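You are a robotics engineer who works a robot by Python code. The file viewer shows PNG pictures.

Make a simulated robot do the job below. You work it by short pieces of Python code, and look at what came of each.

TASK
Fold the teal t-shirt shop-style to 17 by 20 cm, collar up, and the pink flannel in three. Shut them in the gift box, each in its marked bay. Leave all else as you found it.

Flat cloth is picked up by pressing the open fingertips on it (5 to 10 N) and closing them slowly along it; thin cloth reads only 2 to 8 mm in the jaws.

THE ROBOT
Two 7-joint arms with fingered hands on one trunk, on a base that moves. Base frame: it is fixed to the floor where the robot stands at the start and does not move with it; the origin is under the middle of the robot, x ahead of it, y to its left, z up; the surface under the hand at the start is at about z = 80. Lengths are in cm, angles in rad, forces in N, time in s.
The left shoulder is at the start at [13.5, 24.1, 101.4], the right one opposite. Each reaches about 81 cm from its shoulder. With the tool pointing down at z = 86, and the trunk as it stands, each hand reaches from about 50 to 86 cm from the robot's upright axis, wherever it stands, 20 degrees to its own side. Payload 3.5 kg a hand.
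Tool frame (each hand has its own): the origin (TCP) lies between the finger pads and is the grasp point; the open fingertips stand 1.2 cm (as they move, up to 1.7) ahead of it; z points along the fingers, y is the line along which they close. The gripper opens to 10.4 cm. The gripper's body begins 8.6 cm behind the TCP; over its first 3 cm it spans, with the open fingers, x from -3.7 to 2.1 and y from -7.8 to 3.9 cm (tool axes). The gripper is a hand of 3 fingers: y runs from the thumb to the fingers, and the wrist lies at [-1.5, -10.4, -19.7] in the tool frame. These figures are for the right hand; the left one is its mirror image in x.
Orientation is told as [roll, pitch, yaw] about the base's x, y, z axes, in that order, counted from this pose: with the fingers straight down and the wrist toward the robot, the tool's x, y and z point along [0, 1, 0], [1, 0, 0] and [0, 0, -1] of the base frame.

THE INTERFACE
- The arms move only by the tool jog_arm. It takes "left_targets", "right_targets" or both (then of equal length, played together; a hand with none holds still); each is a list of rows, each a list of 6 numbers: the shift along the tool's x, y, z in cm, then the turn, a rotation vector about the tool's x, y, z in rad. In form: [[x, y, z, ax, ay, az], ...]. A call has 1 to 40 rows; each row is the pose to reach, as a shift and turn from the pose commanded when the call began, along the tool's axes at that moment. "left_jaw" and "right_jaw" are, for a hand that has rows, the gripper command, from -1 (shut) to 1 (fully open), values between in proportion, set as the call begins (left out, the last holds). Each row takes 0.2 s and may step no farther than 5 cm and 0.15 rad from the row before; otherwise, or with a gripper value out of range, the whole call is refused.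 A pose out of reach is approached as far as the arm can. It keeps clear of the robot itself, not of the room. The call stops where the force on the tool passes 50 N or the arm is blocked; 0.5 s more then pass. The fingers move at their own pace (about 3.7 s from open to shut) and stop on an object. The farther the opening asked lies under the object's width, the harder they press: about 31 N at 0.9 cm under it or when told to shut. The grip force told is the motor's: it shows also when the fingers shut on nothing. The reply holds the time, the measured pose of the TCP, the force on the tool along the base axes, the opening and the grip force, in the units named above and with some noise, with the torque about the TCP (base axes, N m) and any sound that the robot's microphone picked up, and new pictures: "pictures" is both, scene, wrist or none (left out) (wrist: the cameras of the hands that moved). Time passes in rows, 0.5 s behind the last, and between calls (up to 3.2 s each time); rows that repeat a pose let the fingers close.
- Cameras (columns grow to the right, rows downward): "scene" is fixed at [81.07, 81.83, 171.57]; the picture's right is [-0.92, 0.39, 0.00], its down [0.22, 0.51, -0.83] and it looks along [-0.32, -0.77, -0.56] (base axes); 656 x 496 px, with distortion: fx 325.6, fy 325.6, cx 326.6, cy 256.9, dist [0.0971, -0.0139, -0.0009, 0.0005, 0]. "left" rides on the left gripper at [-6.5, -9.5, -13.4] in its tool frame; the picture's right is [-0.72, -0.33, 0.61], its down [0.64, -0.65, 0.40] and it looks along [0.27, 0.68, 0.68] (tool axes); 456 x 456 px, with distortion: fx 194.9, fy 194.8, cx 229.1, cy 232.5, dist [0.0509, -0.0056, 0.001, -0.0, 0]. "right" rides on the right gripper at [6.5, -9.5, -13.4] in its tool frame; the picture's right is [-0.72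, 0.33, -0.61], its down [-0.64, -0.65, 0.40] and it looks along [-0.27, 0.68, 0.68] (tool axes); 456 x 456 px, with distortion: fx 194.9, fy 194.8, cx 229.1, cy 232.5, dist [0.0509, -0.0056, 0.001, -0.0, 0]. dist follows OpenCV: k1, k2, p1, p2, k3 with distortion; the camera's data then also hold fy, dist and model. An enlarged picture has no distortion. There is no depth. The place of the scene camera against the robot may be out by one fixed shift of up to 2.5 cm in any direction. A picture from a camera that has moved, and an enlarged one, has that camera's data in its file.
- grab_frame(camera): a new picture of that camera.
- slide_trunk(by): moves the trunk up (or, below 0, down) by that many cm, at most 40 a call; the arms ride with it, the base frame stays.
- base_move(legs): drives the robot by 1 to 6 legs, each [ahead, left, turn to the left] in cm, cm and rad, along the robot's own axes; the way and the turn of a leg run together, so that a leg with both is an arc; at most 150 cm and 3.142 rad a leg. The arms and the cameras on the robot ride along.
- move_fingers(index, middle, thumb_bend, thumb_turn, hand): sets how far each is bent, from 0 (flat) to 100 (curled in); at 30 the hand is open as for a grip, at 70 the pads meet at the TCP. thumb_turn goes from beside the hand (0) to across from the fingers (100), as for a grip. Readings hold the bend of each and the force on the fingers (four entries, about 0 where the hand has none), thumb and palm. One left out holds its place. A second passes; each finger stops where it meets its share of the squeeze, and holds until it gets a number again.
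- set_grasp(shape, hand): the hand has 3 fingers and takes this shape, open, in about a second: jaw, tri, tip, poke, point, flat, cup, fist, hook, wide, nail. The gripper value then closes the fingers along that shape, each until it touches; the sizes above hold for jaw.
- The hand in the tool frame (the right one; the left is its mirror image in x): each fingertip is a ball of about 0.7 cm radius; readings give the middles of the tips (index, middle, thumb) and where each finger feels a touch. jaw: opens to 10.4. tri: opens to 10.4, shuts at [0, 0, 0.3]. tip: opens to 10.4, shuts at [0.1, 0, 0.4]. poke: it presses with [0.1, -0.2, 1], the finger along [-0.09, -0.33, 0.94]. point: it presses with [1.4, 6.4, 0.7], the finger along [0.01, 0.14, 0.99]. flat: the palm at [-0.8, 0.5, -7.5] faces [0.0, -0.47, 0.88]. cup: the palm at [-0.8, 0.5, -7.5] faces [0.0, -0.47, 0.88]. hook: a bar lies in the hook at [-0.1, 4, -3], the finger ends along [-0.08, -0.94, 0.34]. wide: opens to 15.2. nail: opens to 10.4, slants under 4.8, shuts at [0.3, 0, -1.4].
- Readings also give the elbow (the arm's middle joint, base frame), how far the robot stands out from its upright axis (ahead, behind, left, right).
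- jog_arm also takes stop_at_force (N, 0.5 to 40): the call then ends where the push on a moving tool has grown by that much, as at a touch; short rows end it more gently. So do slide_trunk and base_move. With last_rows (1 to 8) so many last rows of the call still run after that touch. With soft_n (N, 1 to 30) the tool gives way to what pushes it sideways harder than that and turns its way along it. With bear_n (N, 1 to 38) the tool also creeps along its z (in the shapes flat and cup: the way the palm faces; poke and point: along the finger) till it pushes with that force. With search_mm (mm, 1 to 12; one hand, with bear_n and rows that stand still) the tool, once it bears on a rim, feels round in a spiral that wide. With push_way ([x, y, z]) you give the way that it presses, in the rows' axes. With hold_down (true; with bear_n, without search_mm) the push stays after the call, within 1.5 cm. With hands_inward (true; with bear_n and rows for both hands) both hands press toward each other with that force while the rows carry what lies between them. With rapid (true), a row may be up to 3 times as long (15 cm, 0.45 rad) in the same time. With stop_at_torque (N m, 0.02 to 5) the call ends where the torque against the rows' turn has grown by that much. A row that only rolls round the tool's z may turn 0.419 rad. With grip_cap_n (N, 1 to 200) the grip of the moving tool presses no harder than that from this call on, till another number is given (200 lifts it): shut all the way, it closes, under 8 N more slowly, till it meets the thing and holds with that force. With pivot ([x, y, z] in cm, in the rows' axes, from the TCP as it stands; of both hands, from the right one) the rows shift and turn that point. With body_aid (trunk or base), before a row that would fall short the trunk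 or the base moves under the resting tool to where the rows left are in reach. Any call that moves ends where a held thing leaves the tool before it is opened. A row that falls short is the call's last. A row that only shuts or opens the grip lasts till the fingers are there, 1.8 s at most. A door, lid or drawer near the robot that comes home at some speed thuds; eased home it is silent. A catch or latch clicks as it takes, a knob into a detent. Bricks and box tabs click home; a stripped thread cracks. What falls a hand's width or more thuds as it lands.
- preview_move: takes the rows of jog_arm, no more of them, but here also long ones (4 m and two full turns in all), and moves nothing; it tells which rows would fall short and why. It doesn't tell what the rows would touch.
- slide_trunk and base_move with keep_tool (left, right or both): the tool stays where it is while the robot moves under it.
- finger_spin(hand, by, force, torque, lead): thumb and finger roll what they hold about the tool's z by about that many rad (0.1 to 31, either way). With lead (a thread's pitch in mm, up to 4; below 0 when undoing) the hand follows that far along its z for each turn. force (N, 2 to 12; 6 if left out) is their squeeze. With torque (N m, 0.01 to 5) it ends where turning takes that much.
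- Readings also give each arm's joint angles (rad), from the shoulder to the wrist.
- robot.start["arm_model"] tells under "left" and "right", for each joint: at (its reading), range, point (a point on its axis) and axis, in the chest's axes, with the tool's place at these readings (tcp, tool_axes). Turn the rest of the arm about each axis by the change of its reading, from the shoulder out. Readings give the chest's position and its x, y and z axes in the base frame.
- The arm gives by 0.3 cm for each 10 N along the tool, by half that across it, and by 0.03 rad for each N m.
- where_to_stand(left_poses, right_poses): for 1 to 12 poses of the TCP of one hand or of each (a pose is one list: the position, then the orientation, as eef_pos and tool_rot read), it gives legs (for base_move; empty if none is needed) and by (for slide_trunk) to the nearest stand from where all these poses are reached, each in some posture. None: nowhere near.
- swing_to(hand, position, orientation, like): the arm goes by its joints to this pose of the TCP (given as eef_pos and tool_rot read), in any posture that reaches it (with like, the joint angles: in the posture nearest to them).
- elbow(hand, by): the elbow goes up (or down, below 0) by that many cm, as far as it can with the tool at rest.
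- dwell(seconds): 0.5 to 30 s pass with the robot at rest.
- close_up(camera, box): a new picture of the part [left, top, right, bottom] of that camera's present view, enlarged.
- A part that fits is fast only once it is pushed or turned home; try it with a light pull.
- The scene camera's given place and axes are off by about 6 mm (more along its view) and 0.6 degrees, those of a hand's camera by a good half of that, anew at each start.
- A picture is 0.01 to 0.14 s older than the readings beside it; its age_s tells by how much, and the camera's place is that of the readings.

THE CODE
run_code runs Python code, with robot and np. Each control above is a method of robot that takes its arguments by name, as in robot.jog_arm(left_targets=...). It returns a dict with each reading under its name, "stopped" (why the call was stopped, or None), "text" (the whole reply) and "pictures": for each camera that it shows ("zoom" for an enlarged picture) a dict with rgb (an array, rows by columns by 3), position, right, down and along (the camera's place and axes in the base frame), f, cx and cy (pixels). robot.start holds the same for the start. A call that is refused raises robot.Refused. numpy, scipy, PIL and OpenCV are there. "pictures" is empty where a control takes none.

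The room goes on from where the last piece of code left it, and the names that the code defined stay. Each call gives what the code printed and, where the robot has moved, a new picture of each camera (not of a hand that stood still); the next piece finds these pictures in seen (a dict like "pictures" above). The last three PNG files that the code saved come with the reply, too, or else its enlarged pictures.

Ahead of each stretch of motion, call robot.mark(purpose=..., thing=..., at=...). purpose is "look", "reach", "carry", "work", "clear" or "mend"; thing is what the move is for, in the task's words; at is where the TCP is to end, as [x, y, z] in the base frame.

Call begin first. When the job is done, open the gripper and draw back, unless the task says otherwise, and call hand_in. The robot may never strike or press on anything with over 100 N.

Request:
begin()

```text
The code runs in /workdir/runs/start0.
t: 0.0
left_eef_pos: [43.65, 29.57, 98.0]
left_tool_rot: [0.0, 0.002, 0.0]
left_ft_force: [0.0, 0.0, 0.0]
left_ft_torque: [0.0, 0.0, 0.0]
left_width: 10.36
left_grasp_force: 0.0
left_shape: jaw
left_bend: [30.0, 30.0, 30.0, 97.0]
left_finger forces: [0.1, 0.1, 0.1, 0.1, 0.1, 0.0]
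left_fingertips: [[-0.57, 5.76, 0.32], [1.11, 5.9, 0.38], [0.05, -5.94, 0.22]]
left_joint angles: [1.751, 1.276, -0.648, 2.395, 1.539, -1.827, 1.014]
left_elbow: [24.1, 52.4, 102.2]
right_eef_pos: [54.89, -15.56, 102.33]
right_tool_rot: [0.0, 0.0, 0.002]
right_ft_force: [0.0, 0.0, 0.0]
right_ft_torque: [0.0, 0.0, 0.0]
right_width: 10.36
right_grasp_force: 0.1
right_shape: jaw
right_bend: [30.0, 30.0, 30.0, 97.0]
right_finger forces: [0.1, 0.1, 0.0, 0.1, 0.1, 0.0]
right_fingertips: [[0.56, 5.78, 0.3], [-1.08, 5.88, 0.42], [-0.01, -5.9, 0.2]]
right_joint angles: [2.313, 0.714, -1.356, 1.927, 1.429, -1.688, 1.183]
right_elbow: [35.7, -41.7, 111.9]
trunk travel left (down, up): [-11.5, 63.9]
robot x, y, heading: [-0.17, 0.07, -0.001]
stands out: [62.0, 24.0, 60.0, 48.0]
chest position: [11.57, 0.0, 102.05]
chest axes: [[0.947, 0.0, -0.3212], [0.0, 1.0, 0.0], [0.3212, 0.0, 0.947]]
at 0 s; pictures: scene, right, left
```

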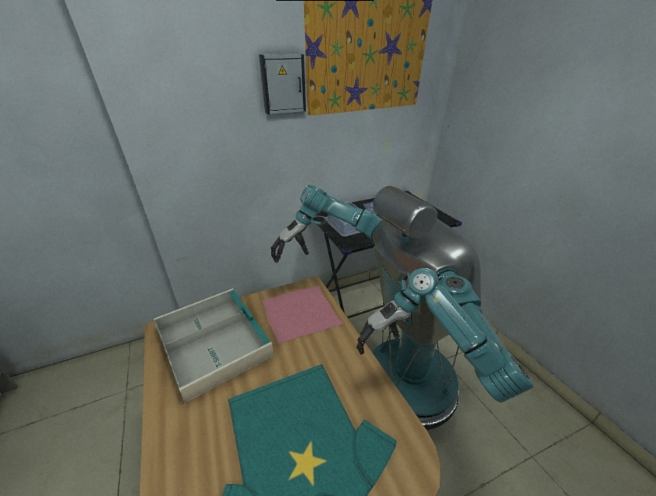

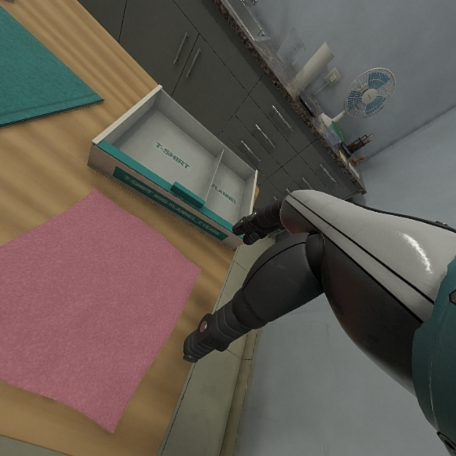

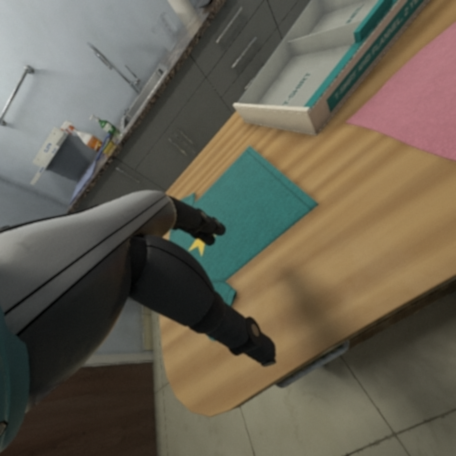

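```python
print(robot.start.keys())
for k,v in robot.start['pictures'].items():
    print(k,{a:(b if a!='rgb' else b.shape) for a,b in v.items()})
print(robot.start['arm_model'])
from PIL import Image
def save(p,name): Image.fromarray(p['rgb']).save(name)
z1=robot.close_up(camera='scene',box=[140,270,300,410])
z2=robot.close_up(camera='scene',box=[200,340,420,496])
z3=robot.close_up(camera='right',box=[70,70,280,280])
```

```text
dict_keys(['stopped', 'text', 't', 'left_eef_pos', 'left_tool_rot', 'left_ft_force', 'left_ft_torque', 'left_width', 'left_grasp_force', 'left_shape', 'left_bend', 'left_finger forces', 'left_fingertips', 'left_joint angles', 'left_elbow', 'right_eef_pos', 'right_tool_rot', 'right_ft_force', 'right_ft_torque', 'right_width', 'right_grasp_force', 'right_shape', 'right_bend', 'right_finger forces', 'right_fingertips', 'right_joint angles', 'right_elbow', 'trunk travel left (down, up)', 'robot x, y, heading', 'stands out', 'chest position', 'chest axes', 'pictures', 'arm_model'])
scene {'position': array([ 81.07,  81.83, 171.57]), 'right': array([-0.9206,  0.3906,  0.    ]), 'down': array([ 0.217 ,  0.5114, -0.8315]), 'along': array([-0.3248, -0.7654, -0.5556]), 'f': 325.6, 'cx': 326.6, 'cy': 256.9, 'fy': 325.6, 'dist': array([ 0.0971, -0.0139, -0.0009,  0.0005,  0.    ]), 'model': 'radial', 'age_s': 0.042, 'rgb': (496, 656, 3)}
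right {'position': array([ 45.35,  -9.08, 115.67]), 'right': array([ 0.3271, -0.7184,  0.614 ]), 'down': array([-0.6508, -0.6423, -0.4049]), 'along': array([ 0.6853, -0.2671, -0.6776]), 'f': 194.9, 'cx': 229.1, 'cy': 232.5, 'fy': 194.8, 'dist': array([ 0.0509, -0.0056,  0.001 , -0.    ,  0.    ]), 'model': 'radial', 'age_s': 0.029, 'rgb': (456, 456, 3)}
left {'position': array([ 34.25,  23.04, 111.36]), 'right': array([-0.3266, -0.7196, -0.6128]), 'down': array([-0.6538,  0.6402, -0.4033]), 'along': array([ 0.6825,  0.2689, -0.6796]), 'f': 194.9, 'cx': 229.1, 'cy': 232.5, 'fy': 194.8, 'dist': array([ 0.0509, -0.0056,  0.001 , -0.    ,  0.    ]), 'model': 'radial', 'age_s': 0.018, 'rgb': (456, 456, 3)}
{'left': {'at': [1.75091, 1.27653, -0.64734, 2.39442, 1.54008, -1.82806, 1.01369], 'range': [[-1.15192, 2.96706], [-0.40143, 2.56563], [-2.56563, 2.56563], [0.03491, 2.51327], [-2.86234, 2.86234], [-2.00713, 2.00713], [-3.00197, 3.00197]], 'point': [[2.0, 17.35, 0.0], [2.0, 24.05, 0.0], [4.58, 32.71, 0.47], [11.83, 52.41, 4.12], [13.99, 46.6, 11.13], [15.49, 31.06, 21.83], [20.03, 31.06, 18.73]], 'axis': [[0.0, -1.0, 0.0], [-0.1791, 0.0, 0.9838], [-0.2853, -0.957, -0.0519], [0.859, -0.2313, -0.4567], [-0.0795, 0.821, -0.5654], [-0.479, -0.5289, -0.7006], [-0.8252, -0.0009, 0.5649]], 'slides': [False, False, False, False, False, False, False], 'tcp': [31.69, 29.57, 6.47], 'tool_axes': [[-0.0008, 1.0, 0.0004], [0.9477, 0.0006, 0.3191], [0.3191, 0.0006, -0.9477]]}, 'right': {'at': [2.31291, 0.71454, -1.35577, 1.92667, 1.42908, -1.68686, 1.18368], 'range': [[-1.15192, 2.96706], [-0.40143, 2.56563], [-2.56563, 2.56563], [0.03491, 2.51327], [-2.86234, 2.86234], [-2.00713, 2.00713], [-3.00197, 3.00197]], 'point': [[2.0, -17.35, 0.0], [2.0, -24.05, 0.0], [7.04, -29.98, 4.62], [19.73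, -41.7, 17.09], [22.57, -34.53, 22.4], [24.71, -17.11, 29.5], [29.26, -17.1, 26.4]], 'axis': [[0.0, -1.0, 0.0], [0.6758, 0.0, -0.7371], [0.5568, -0.6553, 0.5105], [-0.7633, -0.1611, 0.6257], [0.1132, 0.92, 0.3751], [0.5219, -0.3763, 0.7655], [0.8267, 0.0018, -0.5627]], 'slides': [False, False, False, False, False, False, False], 'tcp': [40.94, -15.56, 14.18], 'tool_axes': [[-0.0021, 1.0, 0.0], [0.9469, 0.002, 0.3216], [0.3216, 0.0007, -0.9469]]}}
at 0 s; pictures: 002_zoom.png, 003_zoom.png, 004_zoom.png
```

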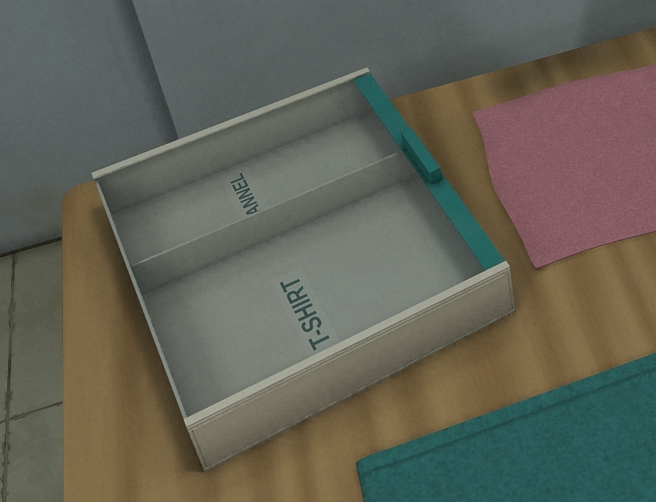

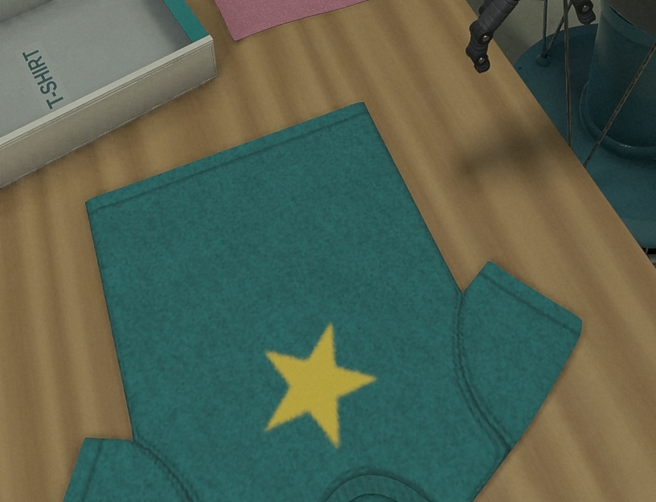

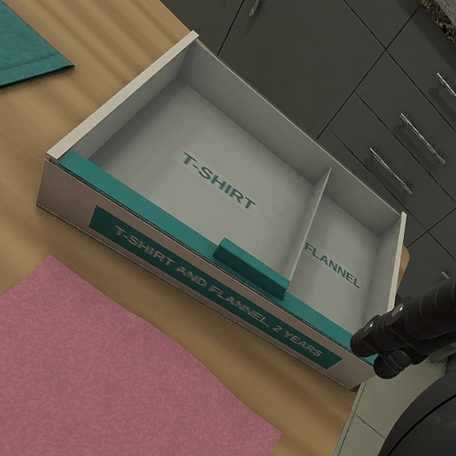

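```python
z1=robot.close_up(camera='scene',box=[215,280,285,360])
z2=robot.close_up(camera='scene',box=[145,300,215,410])
z3=robot.close_up(camera='right',box=[80,110,170,200])
```

```text
at 0 s; pictures: 005_zoom.png, 006_zoom.png, 007_zoom.png
```

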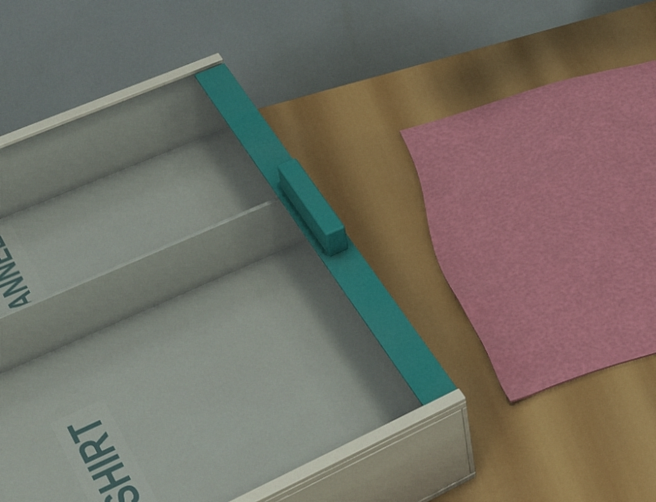

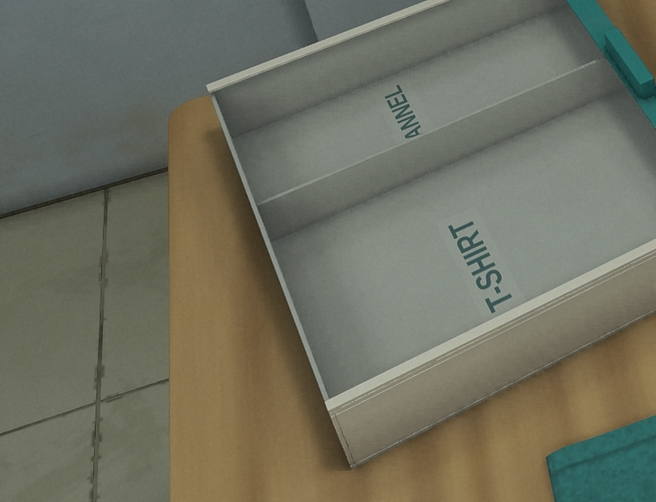

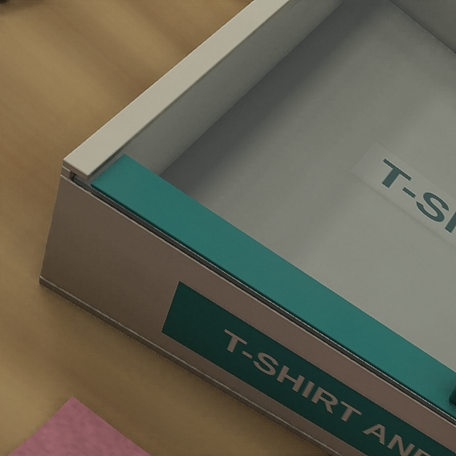

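```python
z4=robot.close_up(camera='right',box=[160,140,270,250])
z5=robot.close_up(camera='left',box=[225,0,425,150])
z6=robot.close_up(camera='right',box=[120,70,210,160])
print(z4.keys(), z4['pictures'].keys())
```

```text
dict_keys(['stopped', 'text', '4.17 times; it has an f, cx and cy of its own', 'pictures']) dict_keys(['zoom'])
at 0 s; pictures: 008_zoom.png, 009_zoom.png, 010_zoom.png
```

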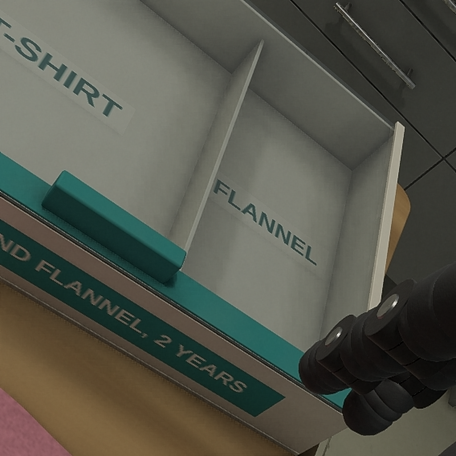

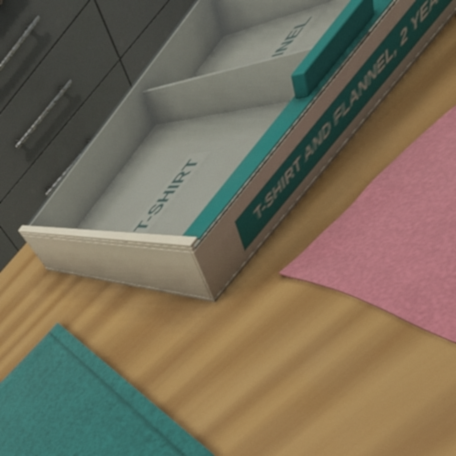

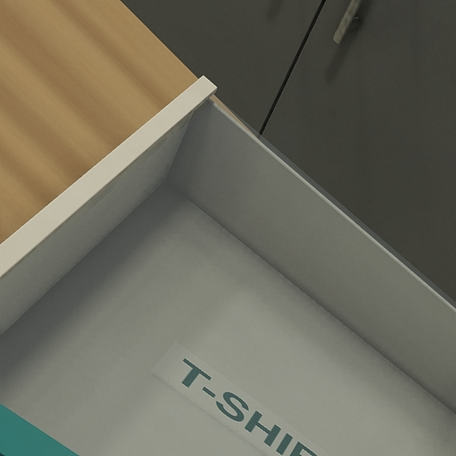

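```python
import cv2
from scipy.spatial.transform import Rotation as Rot
def Kof(p):
    return np.array([[p['f'],0,p['cx']],[0,p.get('fy',p['f']),p['cy']],[0,0,1.]]), np.array(p.get('dist',np.zeros(5)),float)
def Rc(p): return np.array([p['right'],p['down'],p['along']],float)
def ray(p,uv):
    K,D=Kof(p)
    n=cv2.undistortPointsIter(np.array(uv,float).reshape(-1,1,2),K,D,None,None,(3,50,1e-9)).reshape(-1,2)
    d=np.c_[n,np.ones(len(n))]@Rc(p)
    return d/np.linalg.norm(d,axis=1,keepdims=True)
def onz(p,uv,z):
    d=ray(p,uv); o=np.array(p['position'])
    t=(z-o[2])/d[:,2]
    return o+d*t[:,None]
def proj(p,P):
    P=np.array(P,float).reshape(-1,3)
    K,D=Kof(p)
    c=(P-np.array(p['position']))@Rc(p).T
    x=c[:,0]/c[:,2]; y=c[:,1]/c[:,2]; r2=x*x+y*y
    k1,k2,p1,p2,k3=D
    f=1+k1*r2+k2*r2*r2+k3*r2**3
    xd=x*f+2*p1*x*y+p2*(r2+2*x*x); yd=y*f+p1*(r2+2*y*y)+2*p2*x*y
    uv=np.c_[K[0,0]*xd+K[0,2],K[1,1]*yd+K[1,2]]
    uv[(c[:,2]<=0.1)|(r2>4)]=-1e4
    return uv
def tri(obs):
    A=np.zeros((3,3));b=np.zeros(3);L=[]
    for p,uv in obs:
        d=ray(p,uv)[0];o=np.array(p['position']);M=np.eye(3)-np.outer(d,d);A+=M;b+=M@o;L.append((M,o))
    X=np.linalg.solve(A,b)
    return X,[float(np.linalg.norm(M@(X-o))) for M,o in L]
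def topdown(p,z=80,xr=(20,110),yr=(-55,75),s=7,grid=10,name=None,gain=1.0):
    # picture: up = +x, left = +y
    H=int((xr[1]-xr[0])*s);W=int((yr[1]-yr[0])*s)
    X=xr[1]-(np.arange(H)+.5)/s;Y=yr[1]-(np.arange(W)+.5)/s
    XX,YY=np.meshgrid(X,Y,indexing='ij')
    uv=proj(p,np.c_[XX.ravel(),YY.ravel(),np.full(XX.size,z)]).astype(np.float32)
    im=cv2.remap(p['rgb'],uv[:,0].reshape(H,W),uv[:,1].reshape(H,W),cv2.INTER_CUBIC)
    im=np.clip(im*gain,0,255).astype(np.uint8)
    if grid:
        ov=im.copy()
        for x in range(int(np.ceil(xr[0]/grid))*grid,int(xr[1])+1,grid):
            r=int((xr[1]-x)*s);cv2.line(ov,(0,r),(W,r),(255,255,255),1);cv2.putText(im,str(x),(2,r-2),0,0.4,(255,255,0),1);cv2.putText(ov,str(x),(2,r-2),0,0.4,(255,255,0),1)
        for y in range(int(np.ceil(yr[0]/grid))*grid,int(yr[1])+1,grid):
            c=int((yr[1]-y)*s);cv2.line(ov,(c,0),(c,H),(255,255,255),1);cv2.putText(im,str(y),(c+2,12),0,0.4,(255,255,0),1);cv2.putText(ov,str(y),(c+2,12),0,0.4,(255,255,0),1)
        im=cv2.addWeighted(im,.75,ov,.25,0)
    if name: Image.fromarray(im).save(name)
    return im
S0=robot.start['pictures']
for k in S0: topdown(S0[k],name=f'td_{k}.png',gain=1.3)
```

```text
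at 0 s; pictures: td_scene.png, td_right.png, td_left.png
```

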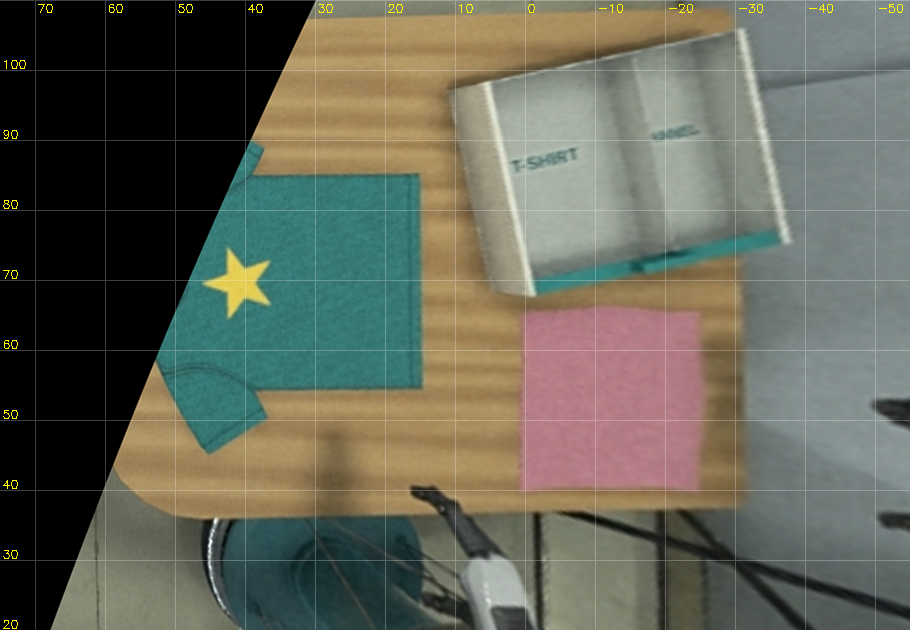

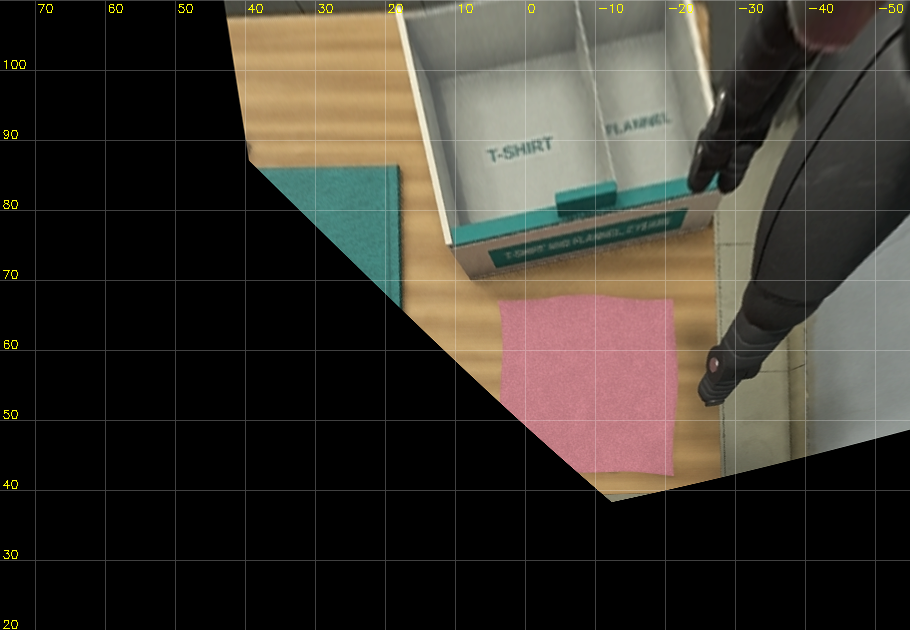

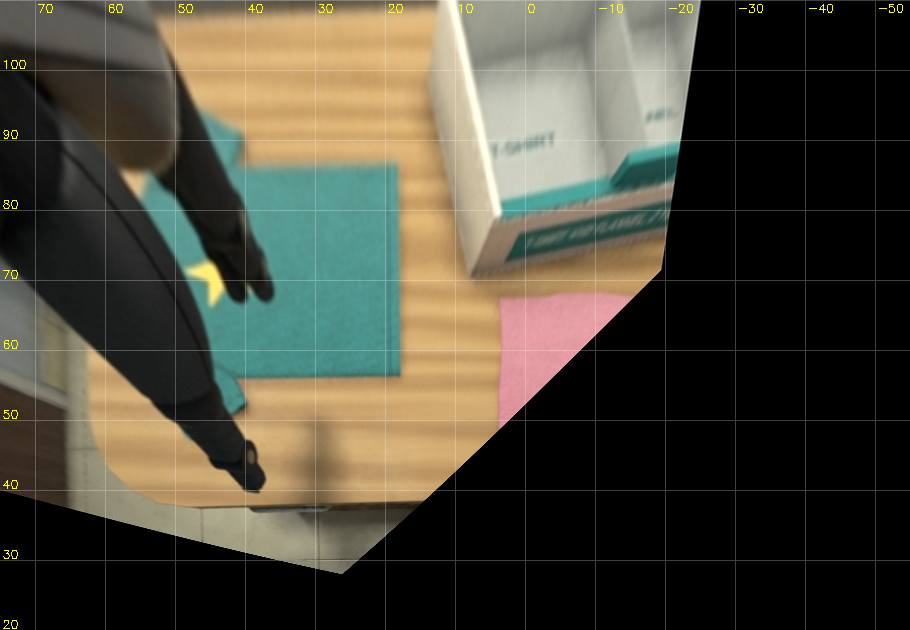

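```python
def zoom(cam,box): return robot.close_up(camera=cam,box=box)['pictures']['zoom']
Za=zoom('scene',[140,270,360,436]); Zb=zoom('right',[70,70,280,280]); Zc=zoom('left',[200,60,380,240])
def annot(p,name,sc=2,step=50,gain=1.3):
    im=np.clip(cv2.resize(p['rgb'],None,fx=sc,fy=sc,interpolation=cv2.INTER_CUBIC)*gain,0,255).astype(np.uint8)
    H,W=p['rgb'].shape[:2]
    for u in range(0,W,step):
        cv2.line(im,(int((u+.5)*sc),0),(int((u+.5)*sc),8),(255,255,0),1);cv2.putText(im,str(u),(int(u*sc)+2,20),0,.4,(255,255,0),1)
    for v in range(0,H,step):
        cv2.line(im,(0,int((v+.5)*sc)),(8,int((v+.5)*sc)),(255,255,0),1);cv2.putText(im,str(v),(10,int(v*sc)+4),0,.4,(255,255,0),1)
    Image.fromarray(im).save(name)
for p,n in((Za,'a.png'),(Zb,'b.png'),(Zc,'c.png')):
    Image.fromarray(np.clip(cv2.resize(p['rgb'],None,fx=2,fy=2,interpolation=cv2.INTER_CUBIC)*1.3,0,255).astype(np.uint8)).save(n)
    print({a:b for a,b in p.items() if a!='rgb'})
```

```text
{'position': array([ 81.07,  81.83, 171.57]), 'right': array([-0.9206,  0.3906,  0.    ]), 'down': array([ 0.217 ,  0.5114, -0.8315]), 'along': array([-0.3248, -0.7654, -0.5556]), 'f': 994.0, 'cx': 554.0, 'cy': -35.1, 'age_s': 0.042}
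{'position': array([ 45.35,  -9.08, 115.67]), 'right': array([ 0.3271, -0.7184,  0.614 ]), 'down': array([-0.6508, -0.6423, -0.4049]), 'along': array([ 0.6853, -0.2671, -0.6776]), 'f': 433.8, 'cx': 343.1, 'cy': 350.8, 'age_s': 0.029}
{'position': array([ 34.25,  23.04, 111.36]), 'right': array([-0.3266, -0.7196, -0.6128]), 'down': array([-0.6538,  0.6402, -0.4033]), 'along': array([ 0.6825,  0.2689, -0.6796]), 'f': 505.1, 'cx': 75.1, 'cy': 434.8, 'age_s': 0.018}
at 0 s; pictures: a.png, b.png, c.png
```

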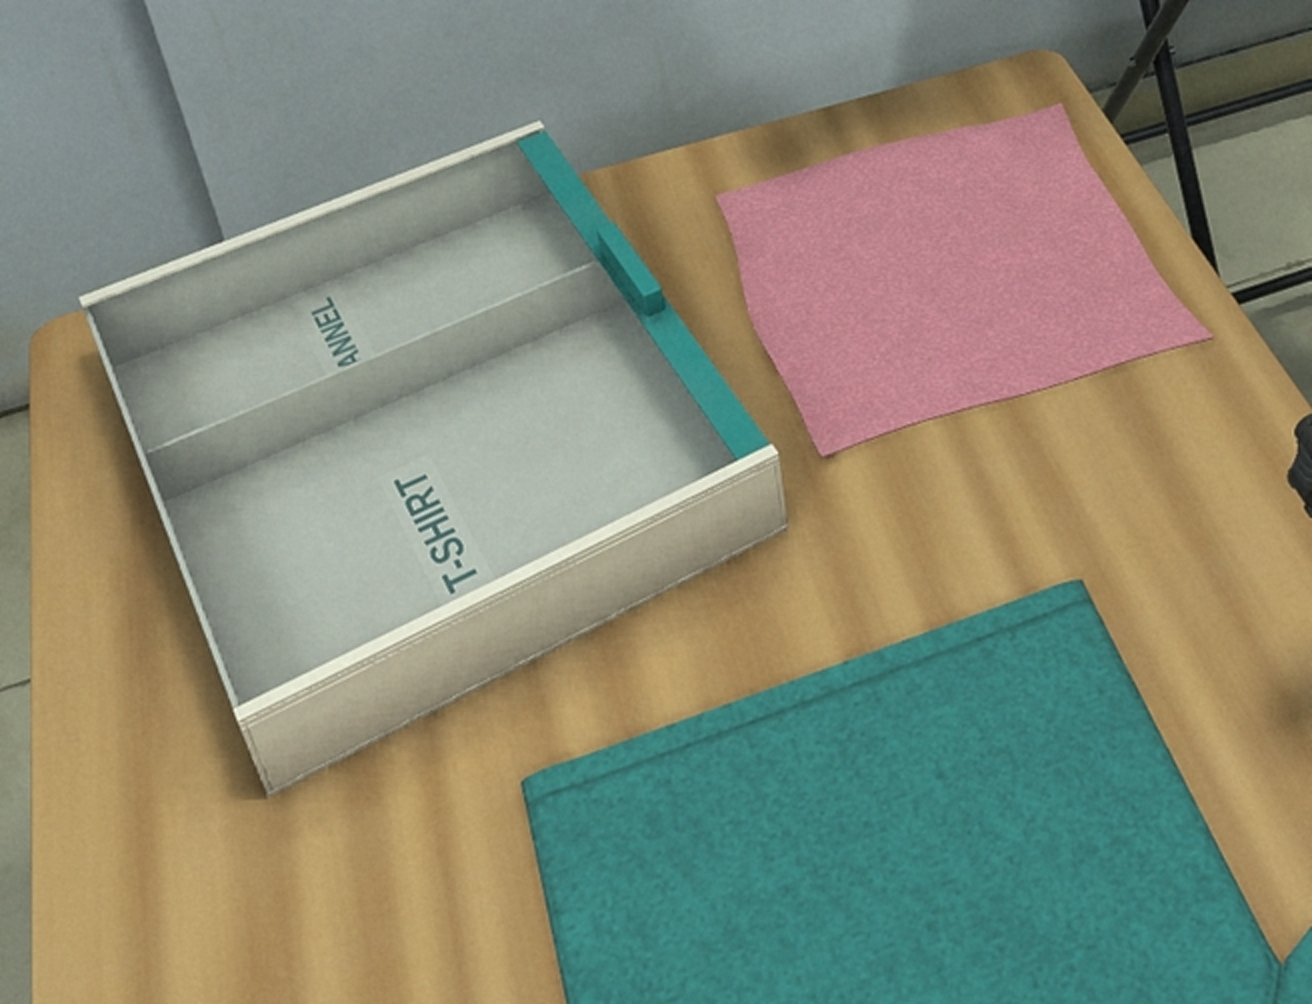

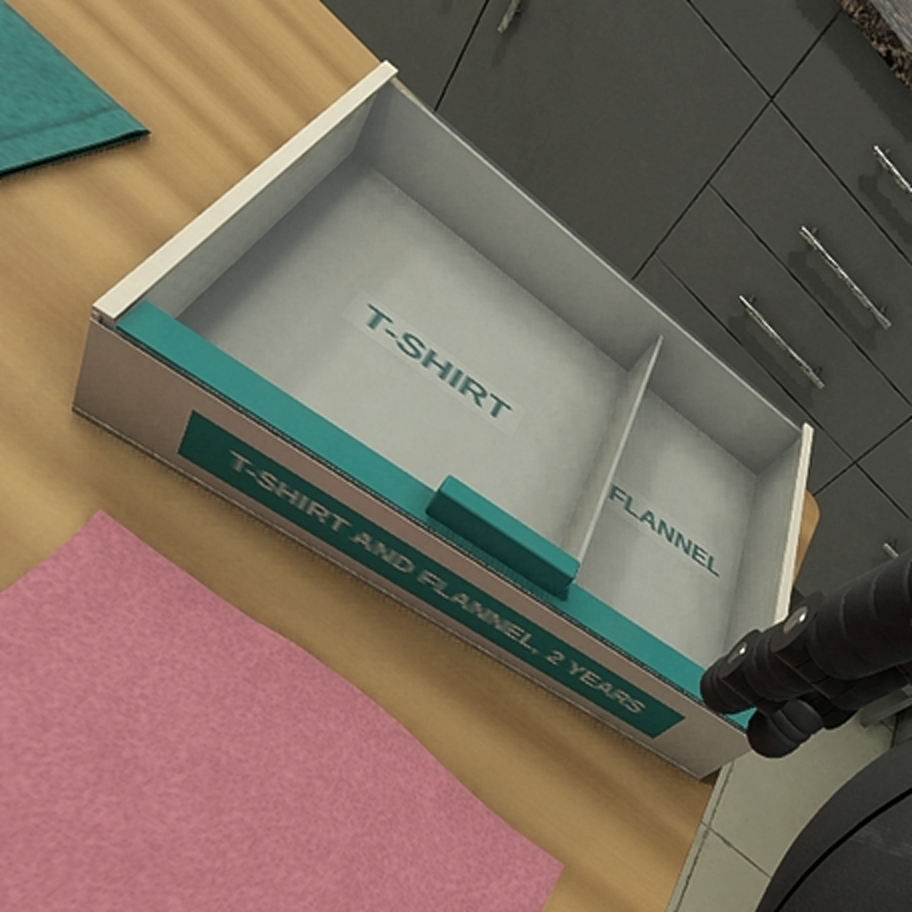

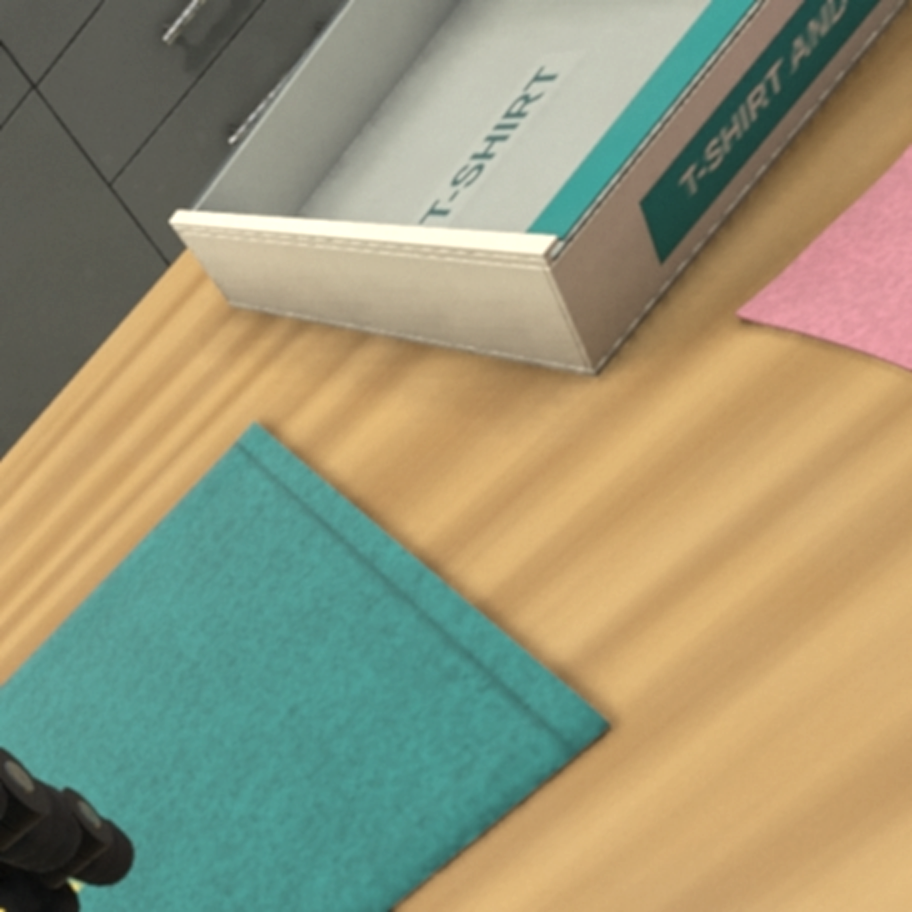

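```python
from scipy.optimize import least_squares
h=lambda u,v:((u-.5)/2,(v-.5)/2)
# points: obs per camera
pts={
'box_FL_bot':dict(s=(Za,h(787,528)),r=(Zb,h(73,411)),l=(Zc,h(598,374))),
'box_FL_top':dict(s=(Za,h(778,451)),r=(Zb,h(94,304)),l=(Zc,h(548,250))),
'box_BL_top':dict(s=(Za,h(237,713)),r=(Zb,h(387,61)),l=(Zc,h(170,221))),
'box_BL_bot':dict(s=(Za,h(268,796)),l=(Zc,h(233,307))),
'box_BR_top':dict(s=(Za,h(79,298)),r=(Zb,h(812,426))),
'fl_FL':dict(s=(Za,h(822,457)),r=(Zb,h(101,510)),l=(Zc,h(738,314))),
'fl_FR':dict(s=(Za,h(716,197)),r=(Zb,h(564,864))),
'fl_NR':dict(s=(Za,h(1062,103)),r=(S0['right'],(113,433))),
'hem_far':dict(s=(Za,h(522,780)),r=(Zb,h(149,131)),l=(Zc,h(254,423))),
'hem_near':dict(s=(Za,h(1082,580)),l=(Zc,h(611,727))),
'div_back':dict(s=(Za,h(149,452)),r=(Zb,h(661,337))),
'handle_LF':dict(s=(Za,h(663,291)),r=(Zb,h(439,492))),
}
def adj(p,dp,dr):
    q=dict(p);R=Rot.from_rotvec(dr).as_matrix()
    q['position']=np.array(p['position'])+dp
    for k in('right','down','along'): q[k]=R@np.array(p[k])
    return q
names=list(pts)
X0=np.array([tri(list(pts[n].values()))[0] for n in names])
def res(x):
    c={'s':x[0:6],'r':x[6:12],'l':x[12:18]};X=x[18:].reshape(-1,3);r=[]
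    for n,P in zip(names,X):
        for k,(p,uv) in pts[n].items():
            r+=list((proj(adj(p,c[k][:3],c[k][3:]),P)[0]-uv)/1.0)
    r+=list(x[0:3]/1.5)+list(x[3:6]/.007)+list(x[6:9]/.22)+list(x[9:12]/.004)+list(x[12:15]/.22)+list(x[15:18]/.004)
    zi=[X[names.index(n),2] for n in('box_FL_bot','box_BL_bot')]+[X[names.index(n),2]-.2 for n in('fl_FL','fl_FR','fl_NR')]+[X[names.index(n),2]-.4 for n in('hem_far','hem_near')]
    r+=list((np.array(zi)-np.mean(zi))/.15)
    return np.array(r)
sol=least_squares(res,np.r_[np.zeros(18),X0.ravel()])
np.set_printoptions(precision=3,suppress=True,linewidth=150)
print(sol.cost,sol.x[:18].reshape(3,6))
for n,P in zip(names,sol.x[18:].reshape(-1,3)): print(n,P)
SC=sol.x[:6].copy()
def sc(p): return adj(p,SC[:3],SC[3:])
zoom('right',[40,80,116,135]); zoom('scene',[270,430,400,496]); zoom('left',[160,180,260,320]);
```

```text
5.398479430390204 [[ 0.473  1.55  -1.016  0.003 -0.004  0.007]
 [-0.066  0.024  0.067  0.002 -0.    -0.   ]
 [ 0.056 -0.057 -0.045  0.002 -0.001 -0.002]]
box_FL_bot [70.054  7.795 79.902]
box_FL_top [69.937  7.786 86.224]
box_BL_top [98.004 13.767 86.282]
box_BL_bot [98.119 13.792 79.796]
box_BR_top [105.393 -19.667  86.311]
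fl_FL [66.9    3.779 80.15 ]
fl_FR [ 67.277 -21.121  80.034]
fl_NR [ 41.966 -21.267  80.084]
hem_far [86.302 18.061 80.158]
hem_near [56.008 17.796 80.172]
div_back [102.214  -7.529  84.23 ]
handle_LF [73.279 -5.513 87.543]
at 0 s; pictures: 014_zoom.png, 015_zoom.png, 016_zoom.png
```

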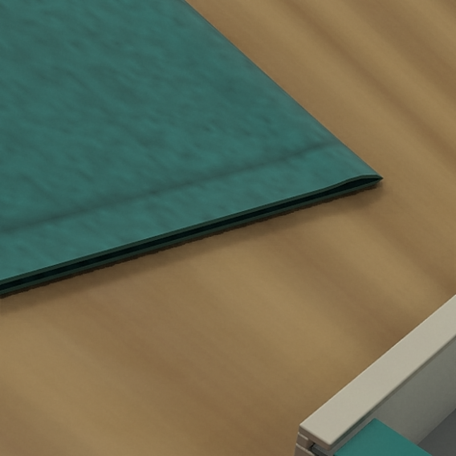

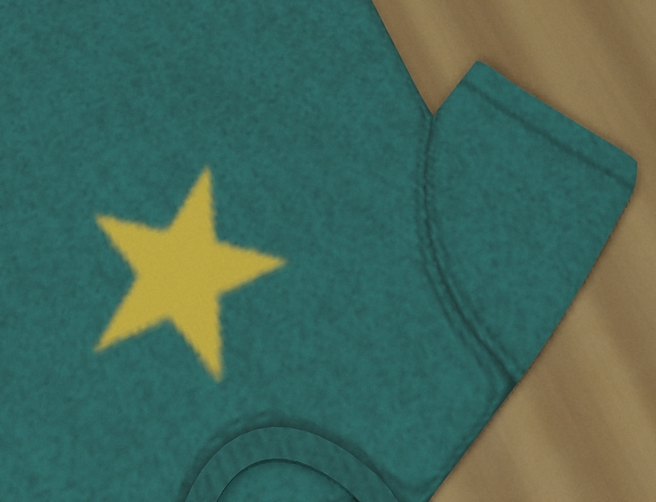

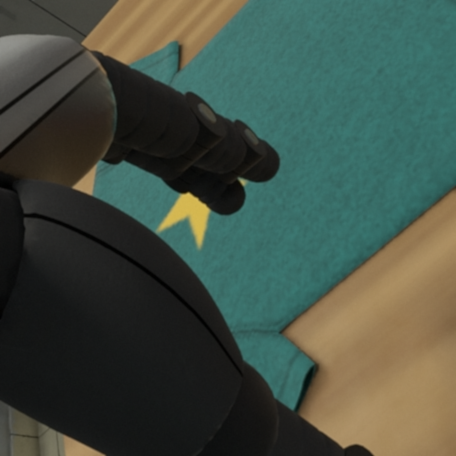

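```python
a=topdown(sc(S0['scene']),z=0,xr=(-90,130),yr=(-100,180),s=2.5,grid=20,gain=1.3)
b=topdown(S0['left'],z=0,xr=(-90,130),yr=(-100,180),s=2.5,grid=20,gain=1.1)
Image.fromarray(np.hstack([a,b])).save('floor.png')
Zs=zoom('scene',[210,350,410,496])
topdown(sc(Zs),z=80.3,xr=(40,100),yr=(10,65),s=14,grid=5,name='shirt0.png',gain=1.4)
topdown(S0['left'],z=80.3,xr=(40,100),yr=(10,65),s=14,grid=5,name='shirt1.png',gain=1.1);
```

```text
at 0 s; pictures: floor.png, shirt0.png, shirt1.png
```

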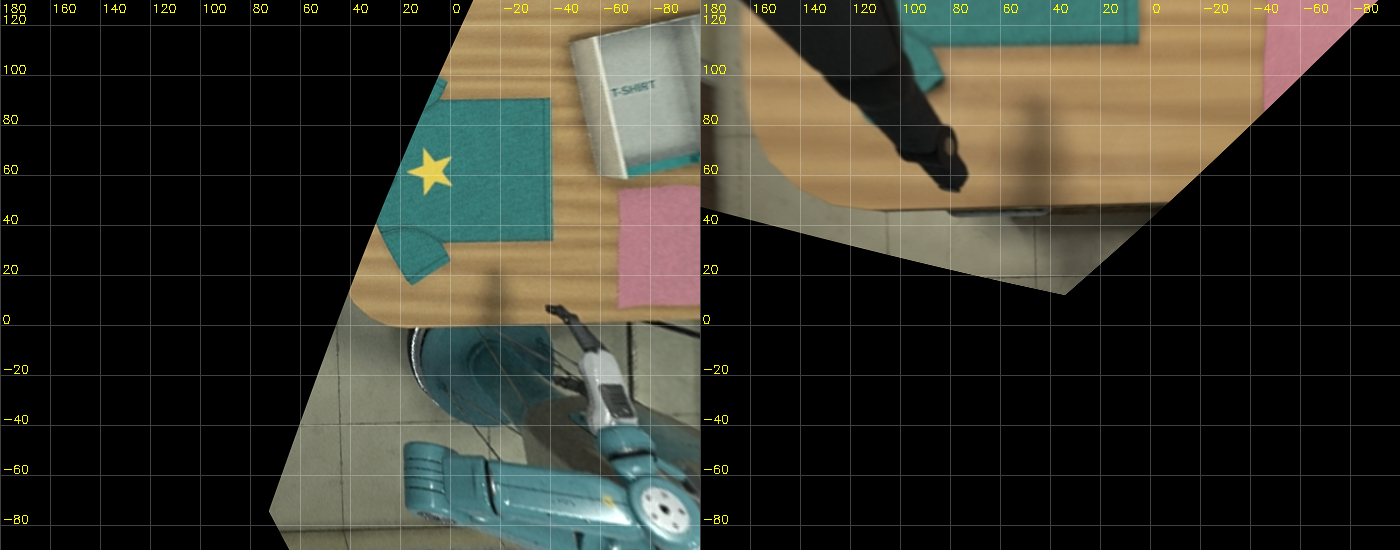

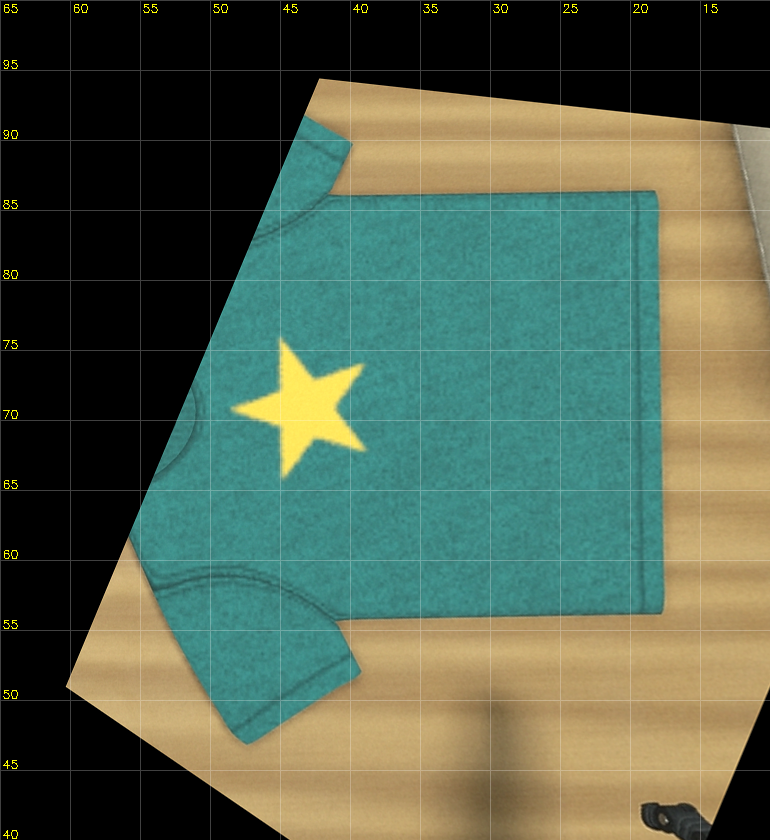

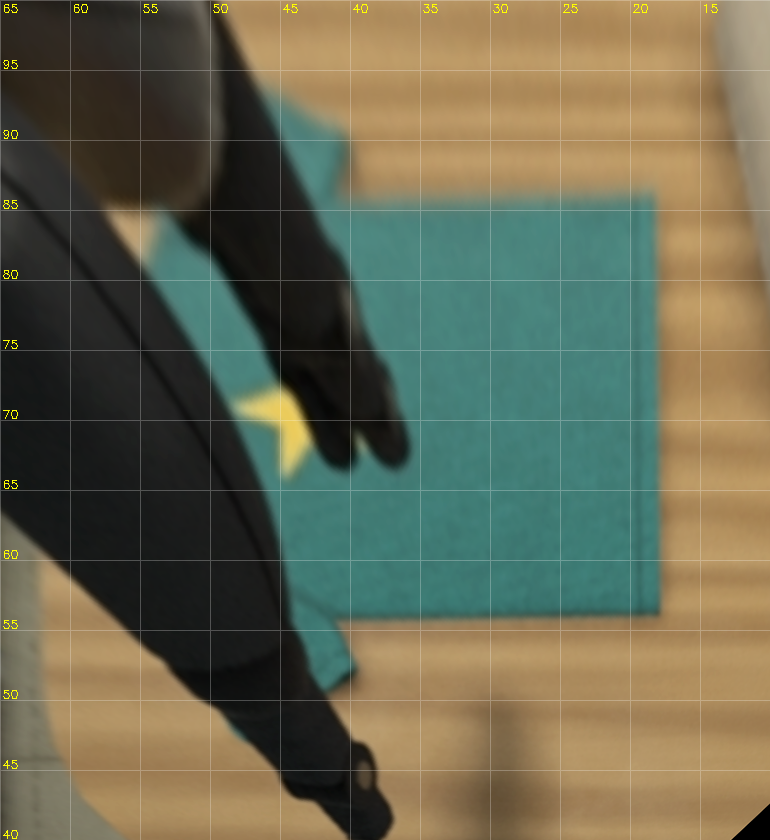

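```python
R0=np.array([[0,1,0],[1,0,0],[0,0,-1.]]).T
def Rof(rpy): return Rot.from_euler('xyz',rpy).as_matrix()@R0
def rpyof(R): return Rot.from_matrix(R@R0.T).as_euler('xyz')
ST=dict(robot.start)
def upd(r):
    for k,v in r.items():
        if k!='pictures': ST[k]=v
    return r
def pose(hd): return np.array(ST[hd+'_eef_pos'],float),Rof(ST[hd+'_tool_rot'])
def torows(path,base):
    p0,Rb=base
    return [[float(v) for v in np.r_[Rb.T@(np.array(p)-p0),Rot.from_matrix(Rb.T@R).as_rotvec()]] for p,R in path]
from scipy.interpolate import PchipInterpolator,CubicSpline
def curve(keys,n,ease=True,ts=None):
    # keys: list of 6-vectors (xyz,rpy), first is the start; returns n poses
    K=np.array(keys,float)
    if ts is None:
        d=np.linalg.norm(np.diff(K[:,:3],axis=0),axis=1)+20*np.linalg.norm(np.diff(K[:,3:],axis=0),axis=1)+1e-6
        ts=np.r_[0,np.cumsum(d)]
    ts=np.array(ts,float)/ts[-1]
    f=PchipInterpolator(ts,K) 
    u=np.arange(1,n+1)/n
    if ease: u=0.5*u+0.5*(3*u*u-2*u**3)
    return [(k[:3],Rof(k[3:])) for k in f(u)]
def cur(hd): return np.r_[ST[hd+'_eef_pos'],ST[hd+'_tool_rot']]
def show(r,hands=('left','right')):
    print('t',r.get('t'),'stopped',r['stopped'])
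    for hd in hands:
        print(' ',hd,np.array(r[hd+'_eef_pos']),np.array(r[hd+'_tool_rot']),'F',np.array(r[hd+'_ft_force']),'w',r[hd+'_width'],'g',r[hd+'_grasp_force'],'ff',r[hd+'_finger forces'])
def jog(L=None,R=None,**kw):
    if L is not None: kw['left_targets']=torows(L,pose('left'))
    if R is not None: kw['right_targets']=torows(R,pose('right'))
    r=upd(robot.jog_arm(**kw)); show(r,[h for h,x in(('left',L),('right',R)) if x is not None]); return r
def prev(L=None,R=None,off=(0,0,0)):
    kw={};off=np.array(off,float)
    if L is not None: kw['left_targets']=torows([(p-off,Q) for p,Q in L],pose('left'))
    if R is not None: kw['right_targets']=torows([(p-off,Q) for p,Q in R],pose('right'))
    r=robot.preview_move(**kw); print(r['text']); return r
def P6(*a): return (np.array(a[:3],float),Rof(a[3:] if len(a)>3 else (0,0,0)))
off=(3,37,0)
L=[P6(62,54,86),P6(62,54,81),P6(56,54,100),P6(50,54,116),P6(65,54,98),P6(80,54,82)]
Rr=[P6(62.5,20,86),P6(62.5,20,81),P6(56,20,100),P6(50,20,116),P6(65,20,98),P6(80,20,82)]
prev(L,Rr,off)
L=[P6(50,46,86),P6(50,46,81),P6(63,46,94),P6(77,46,82)]
Rr=[P6(58,20,86),P6(58,20,81),P6(63,20,86),P6(68,20,82)]
prev(L,Rr,off)
print(robot.where_to_stand(left_poses=[[62,54,81,0,0,0],[50,54,116,0,0,0],[80,54,82,0,0,0],[50,46,81,0,0,0]],right_poses=[[62,20,81,0,0,0],[50,20,116,0,0,0],[80,20,82,0,0,0],[58,20,81,0,0,0]])['text'])
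```

```text
every row is in reach
left fingertips at the last pose, as now bent (base frame): [[82.8, 16.4, 81.7], [82.9, 18.1, 81.6], [71.1, 17.0, 81.8]]
right fingertips at the last pose, as now bent (base frame): [[82.8, -16.4, 81.7], [82.9, -18.1, 81.6], [71.1, -17.0, 81.8]]
every row is in reach
left fingertips at the last pose, as now bent (base frame): [[79.8, 8.4, 81.7], [79.9, 10.1, 81.6], [68.1, 9.0, 81.8]]
right fingertips at the last pose, as now bent (base frame): [[70.8, -16.4, 81.7], [70.9, -18.1, 81.6], [59.1, -17.0, 81.8]]
legs: [[7.5, 45.0, 0.0]]
by: 0.0
at 0 s; pictures: scene
```

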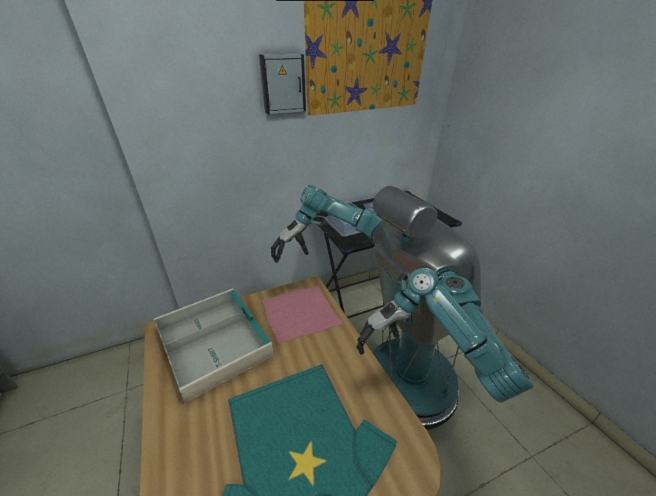

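```python
robot.mark(purpose='reach',thing='teal t-shirt',at=[46.7,66.6,98])
r=upd(robot.base_move(legs=[[3.2,37,0]])); print(r['text'])
```

```text
t: 2.7
left_eef_pos: [46.21, 68.05, 97.98]
left_tool_rot: [0.0, 0.002, 0.014]
left_ft_force: [0.4, 0.1, 0.2]
left_ft_torque: [-0.03, 0.08, -0.02]
left_width: 10.36
left_grasp_force: 0.0
left_shape: jaw
left_bend: [30.0, 30.0, 30.0, 97.0]
left_finger forces: [0.0, 0.0, 0.1, 0.0, 0.0, 0.1]
left_fingertips: [[-0.57, 5.76, 0.32], [1.11, 5.9, 0.38], [0.05, -5.94, 0.22]]
left_joint angles: [1.751, 1.276, -0.648, 2.395, 1.539, -1.827, 1.014]
left_elbow: [26.3, 90.6, 102.1]
right_eef_pos: [58.03, 23.07, 102.33]
right_tool_rot: [0.0, 0.0, 0.016]
right_ft_force: [-0.2, 0.0, 0.0]
right_ft_torque: [0.01, -0.04, -0.02]
right_width: 10.36
right_grasp_force: 0.1
right_shape: jaw
right_bend: [30.0, 30.0, 30.0, 97.0]
right_finger forces: [0.0, 0.0, 0.0, 0.0, 0.0, 0.1]
right_fingertips: [[0.56, 5.78, 0.3], [-1.08, 5.88, 0.42], [-0.01, -5.9, 0.2]]
right_joint angles: [2.313, 0.714, -1.356, 1.927, 1.429, -1.686, 1.183]
right_elbow: [39.2, -3.3, 111.9]
trunk travel left (down, up): [-11.5, 63.9]
robot x, y, heading: [3.01, 37.86, 0.011]
stands out: [62.0, 24.0, 60.0, 48.0]
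chest position: [14.5, 38.07, 102.05]
chest axes: [[0.9469, 0.0121, -0.3213], [-0.0128, 0.9999, -0.0002], [0.3213, 0.0043, 0.947]]
at 3 s; pictures: scene, right, left
```

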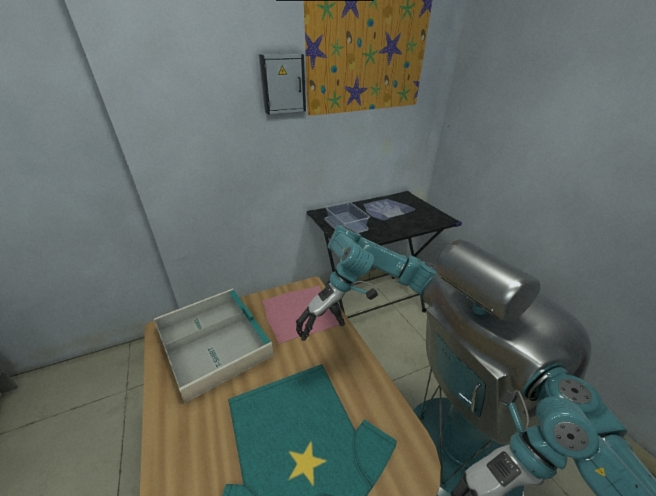

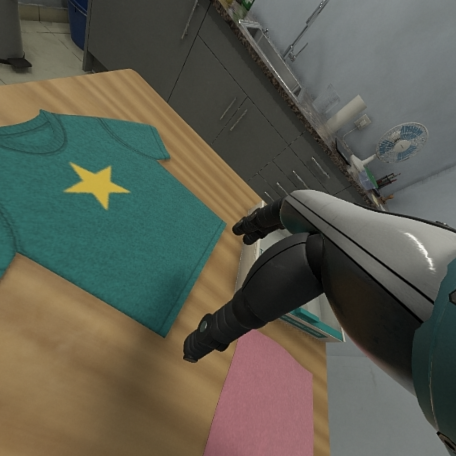

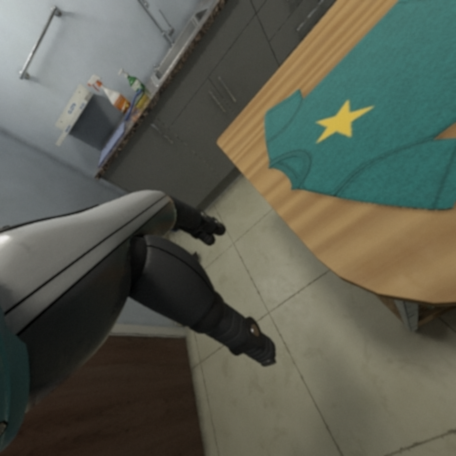

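```python
Zl=zoom('left',[240,0,456,216]); Zr=zoom('right',[0,90,250,340]); Zn=zoom('right',[0,90,90,180])
a=topdown(Zl,z=80.3,xr=(40,100),yr=(12,64),s=12,grid=5,gain=1.1)
b=topdown(Zr,z=80.3,xr=(40,100),yr=(12,64),s=12,grid=5,gain=1.4)
Image.fromarray(np.hstack([a,b])).save('shirt2.png'); save(Zn,'neck.png')
```

```text
at 3 s; pictures: shirt2.png, neck.png
```

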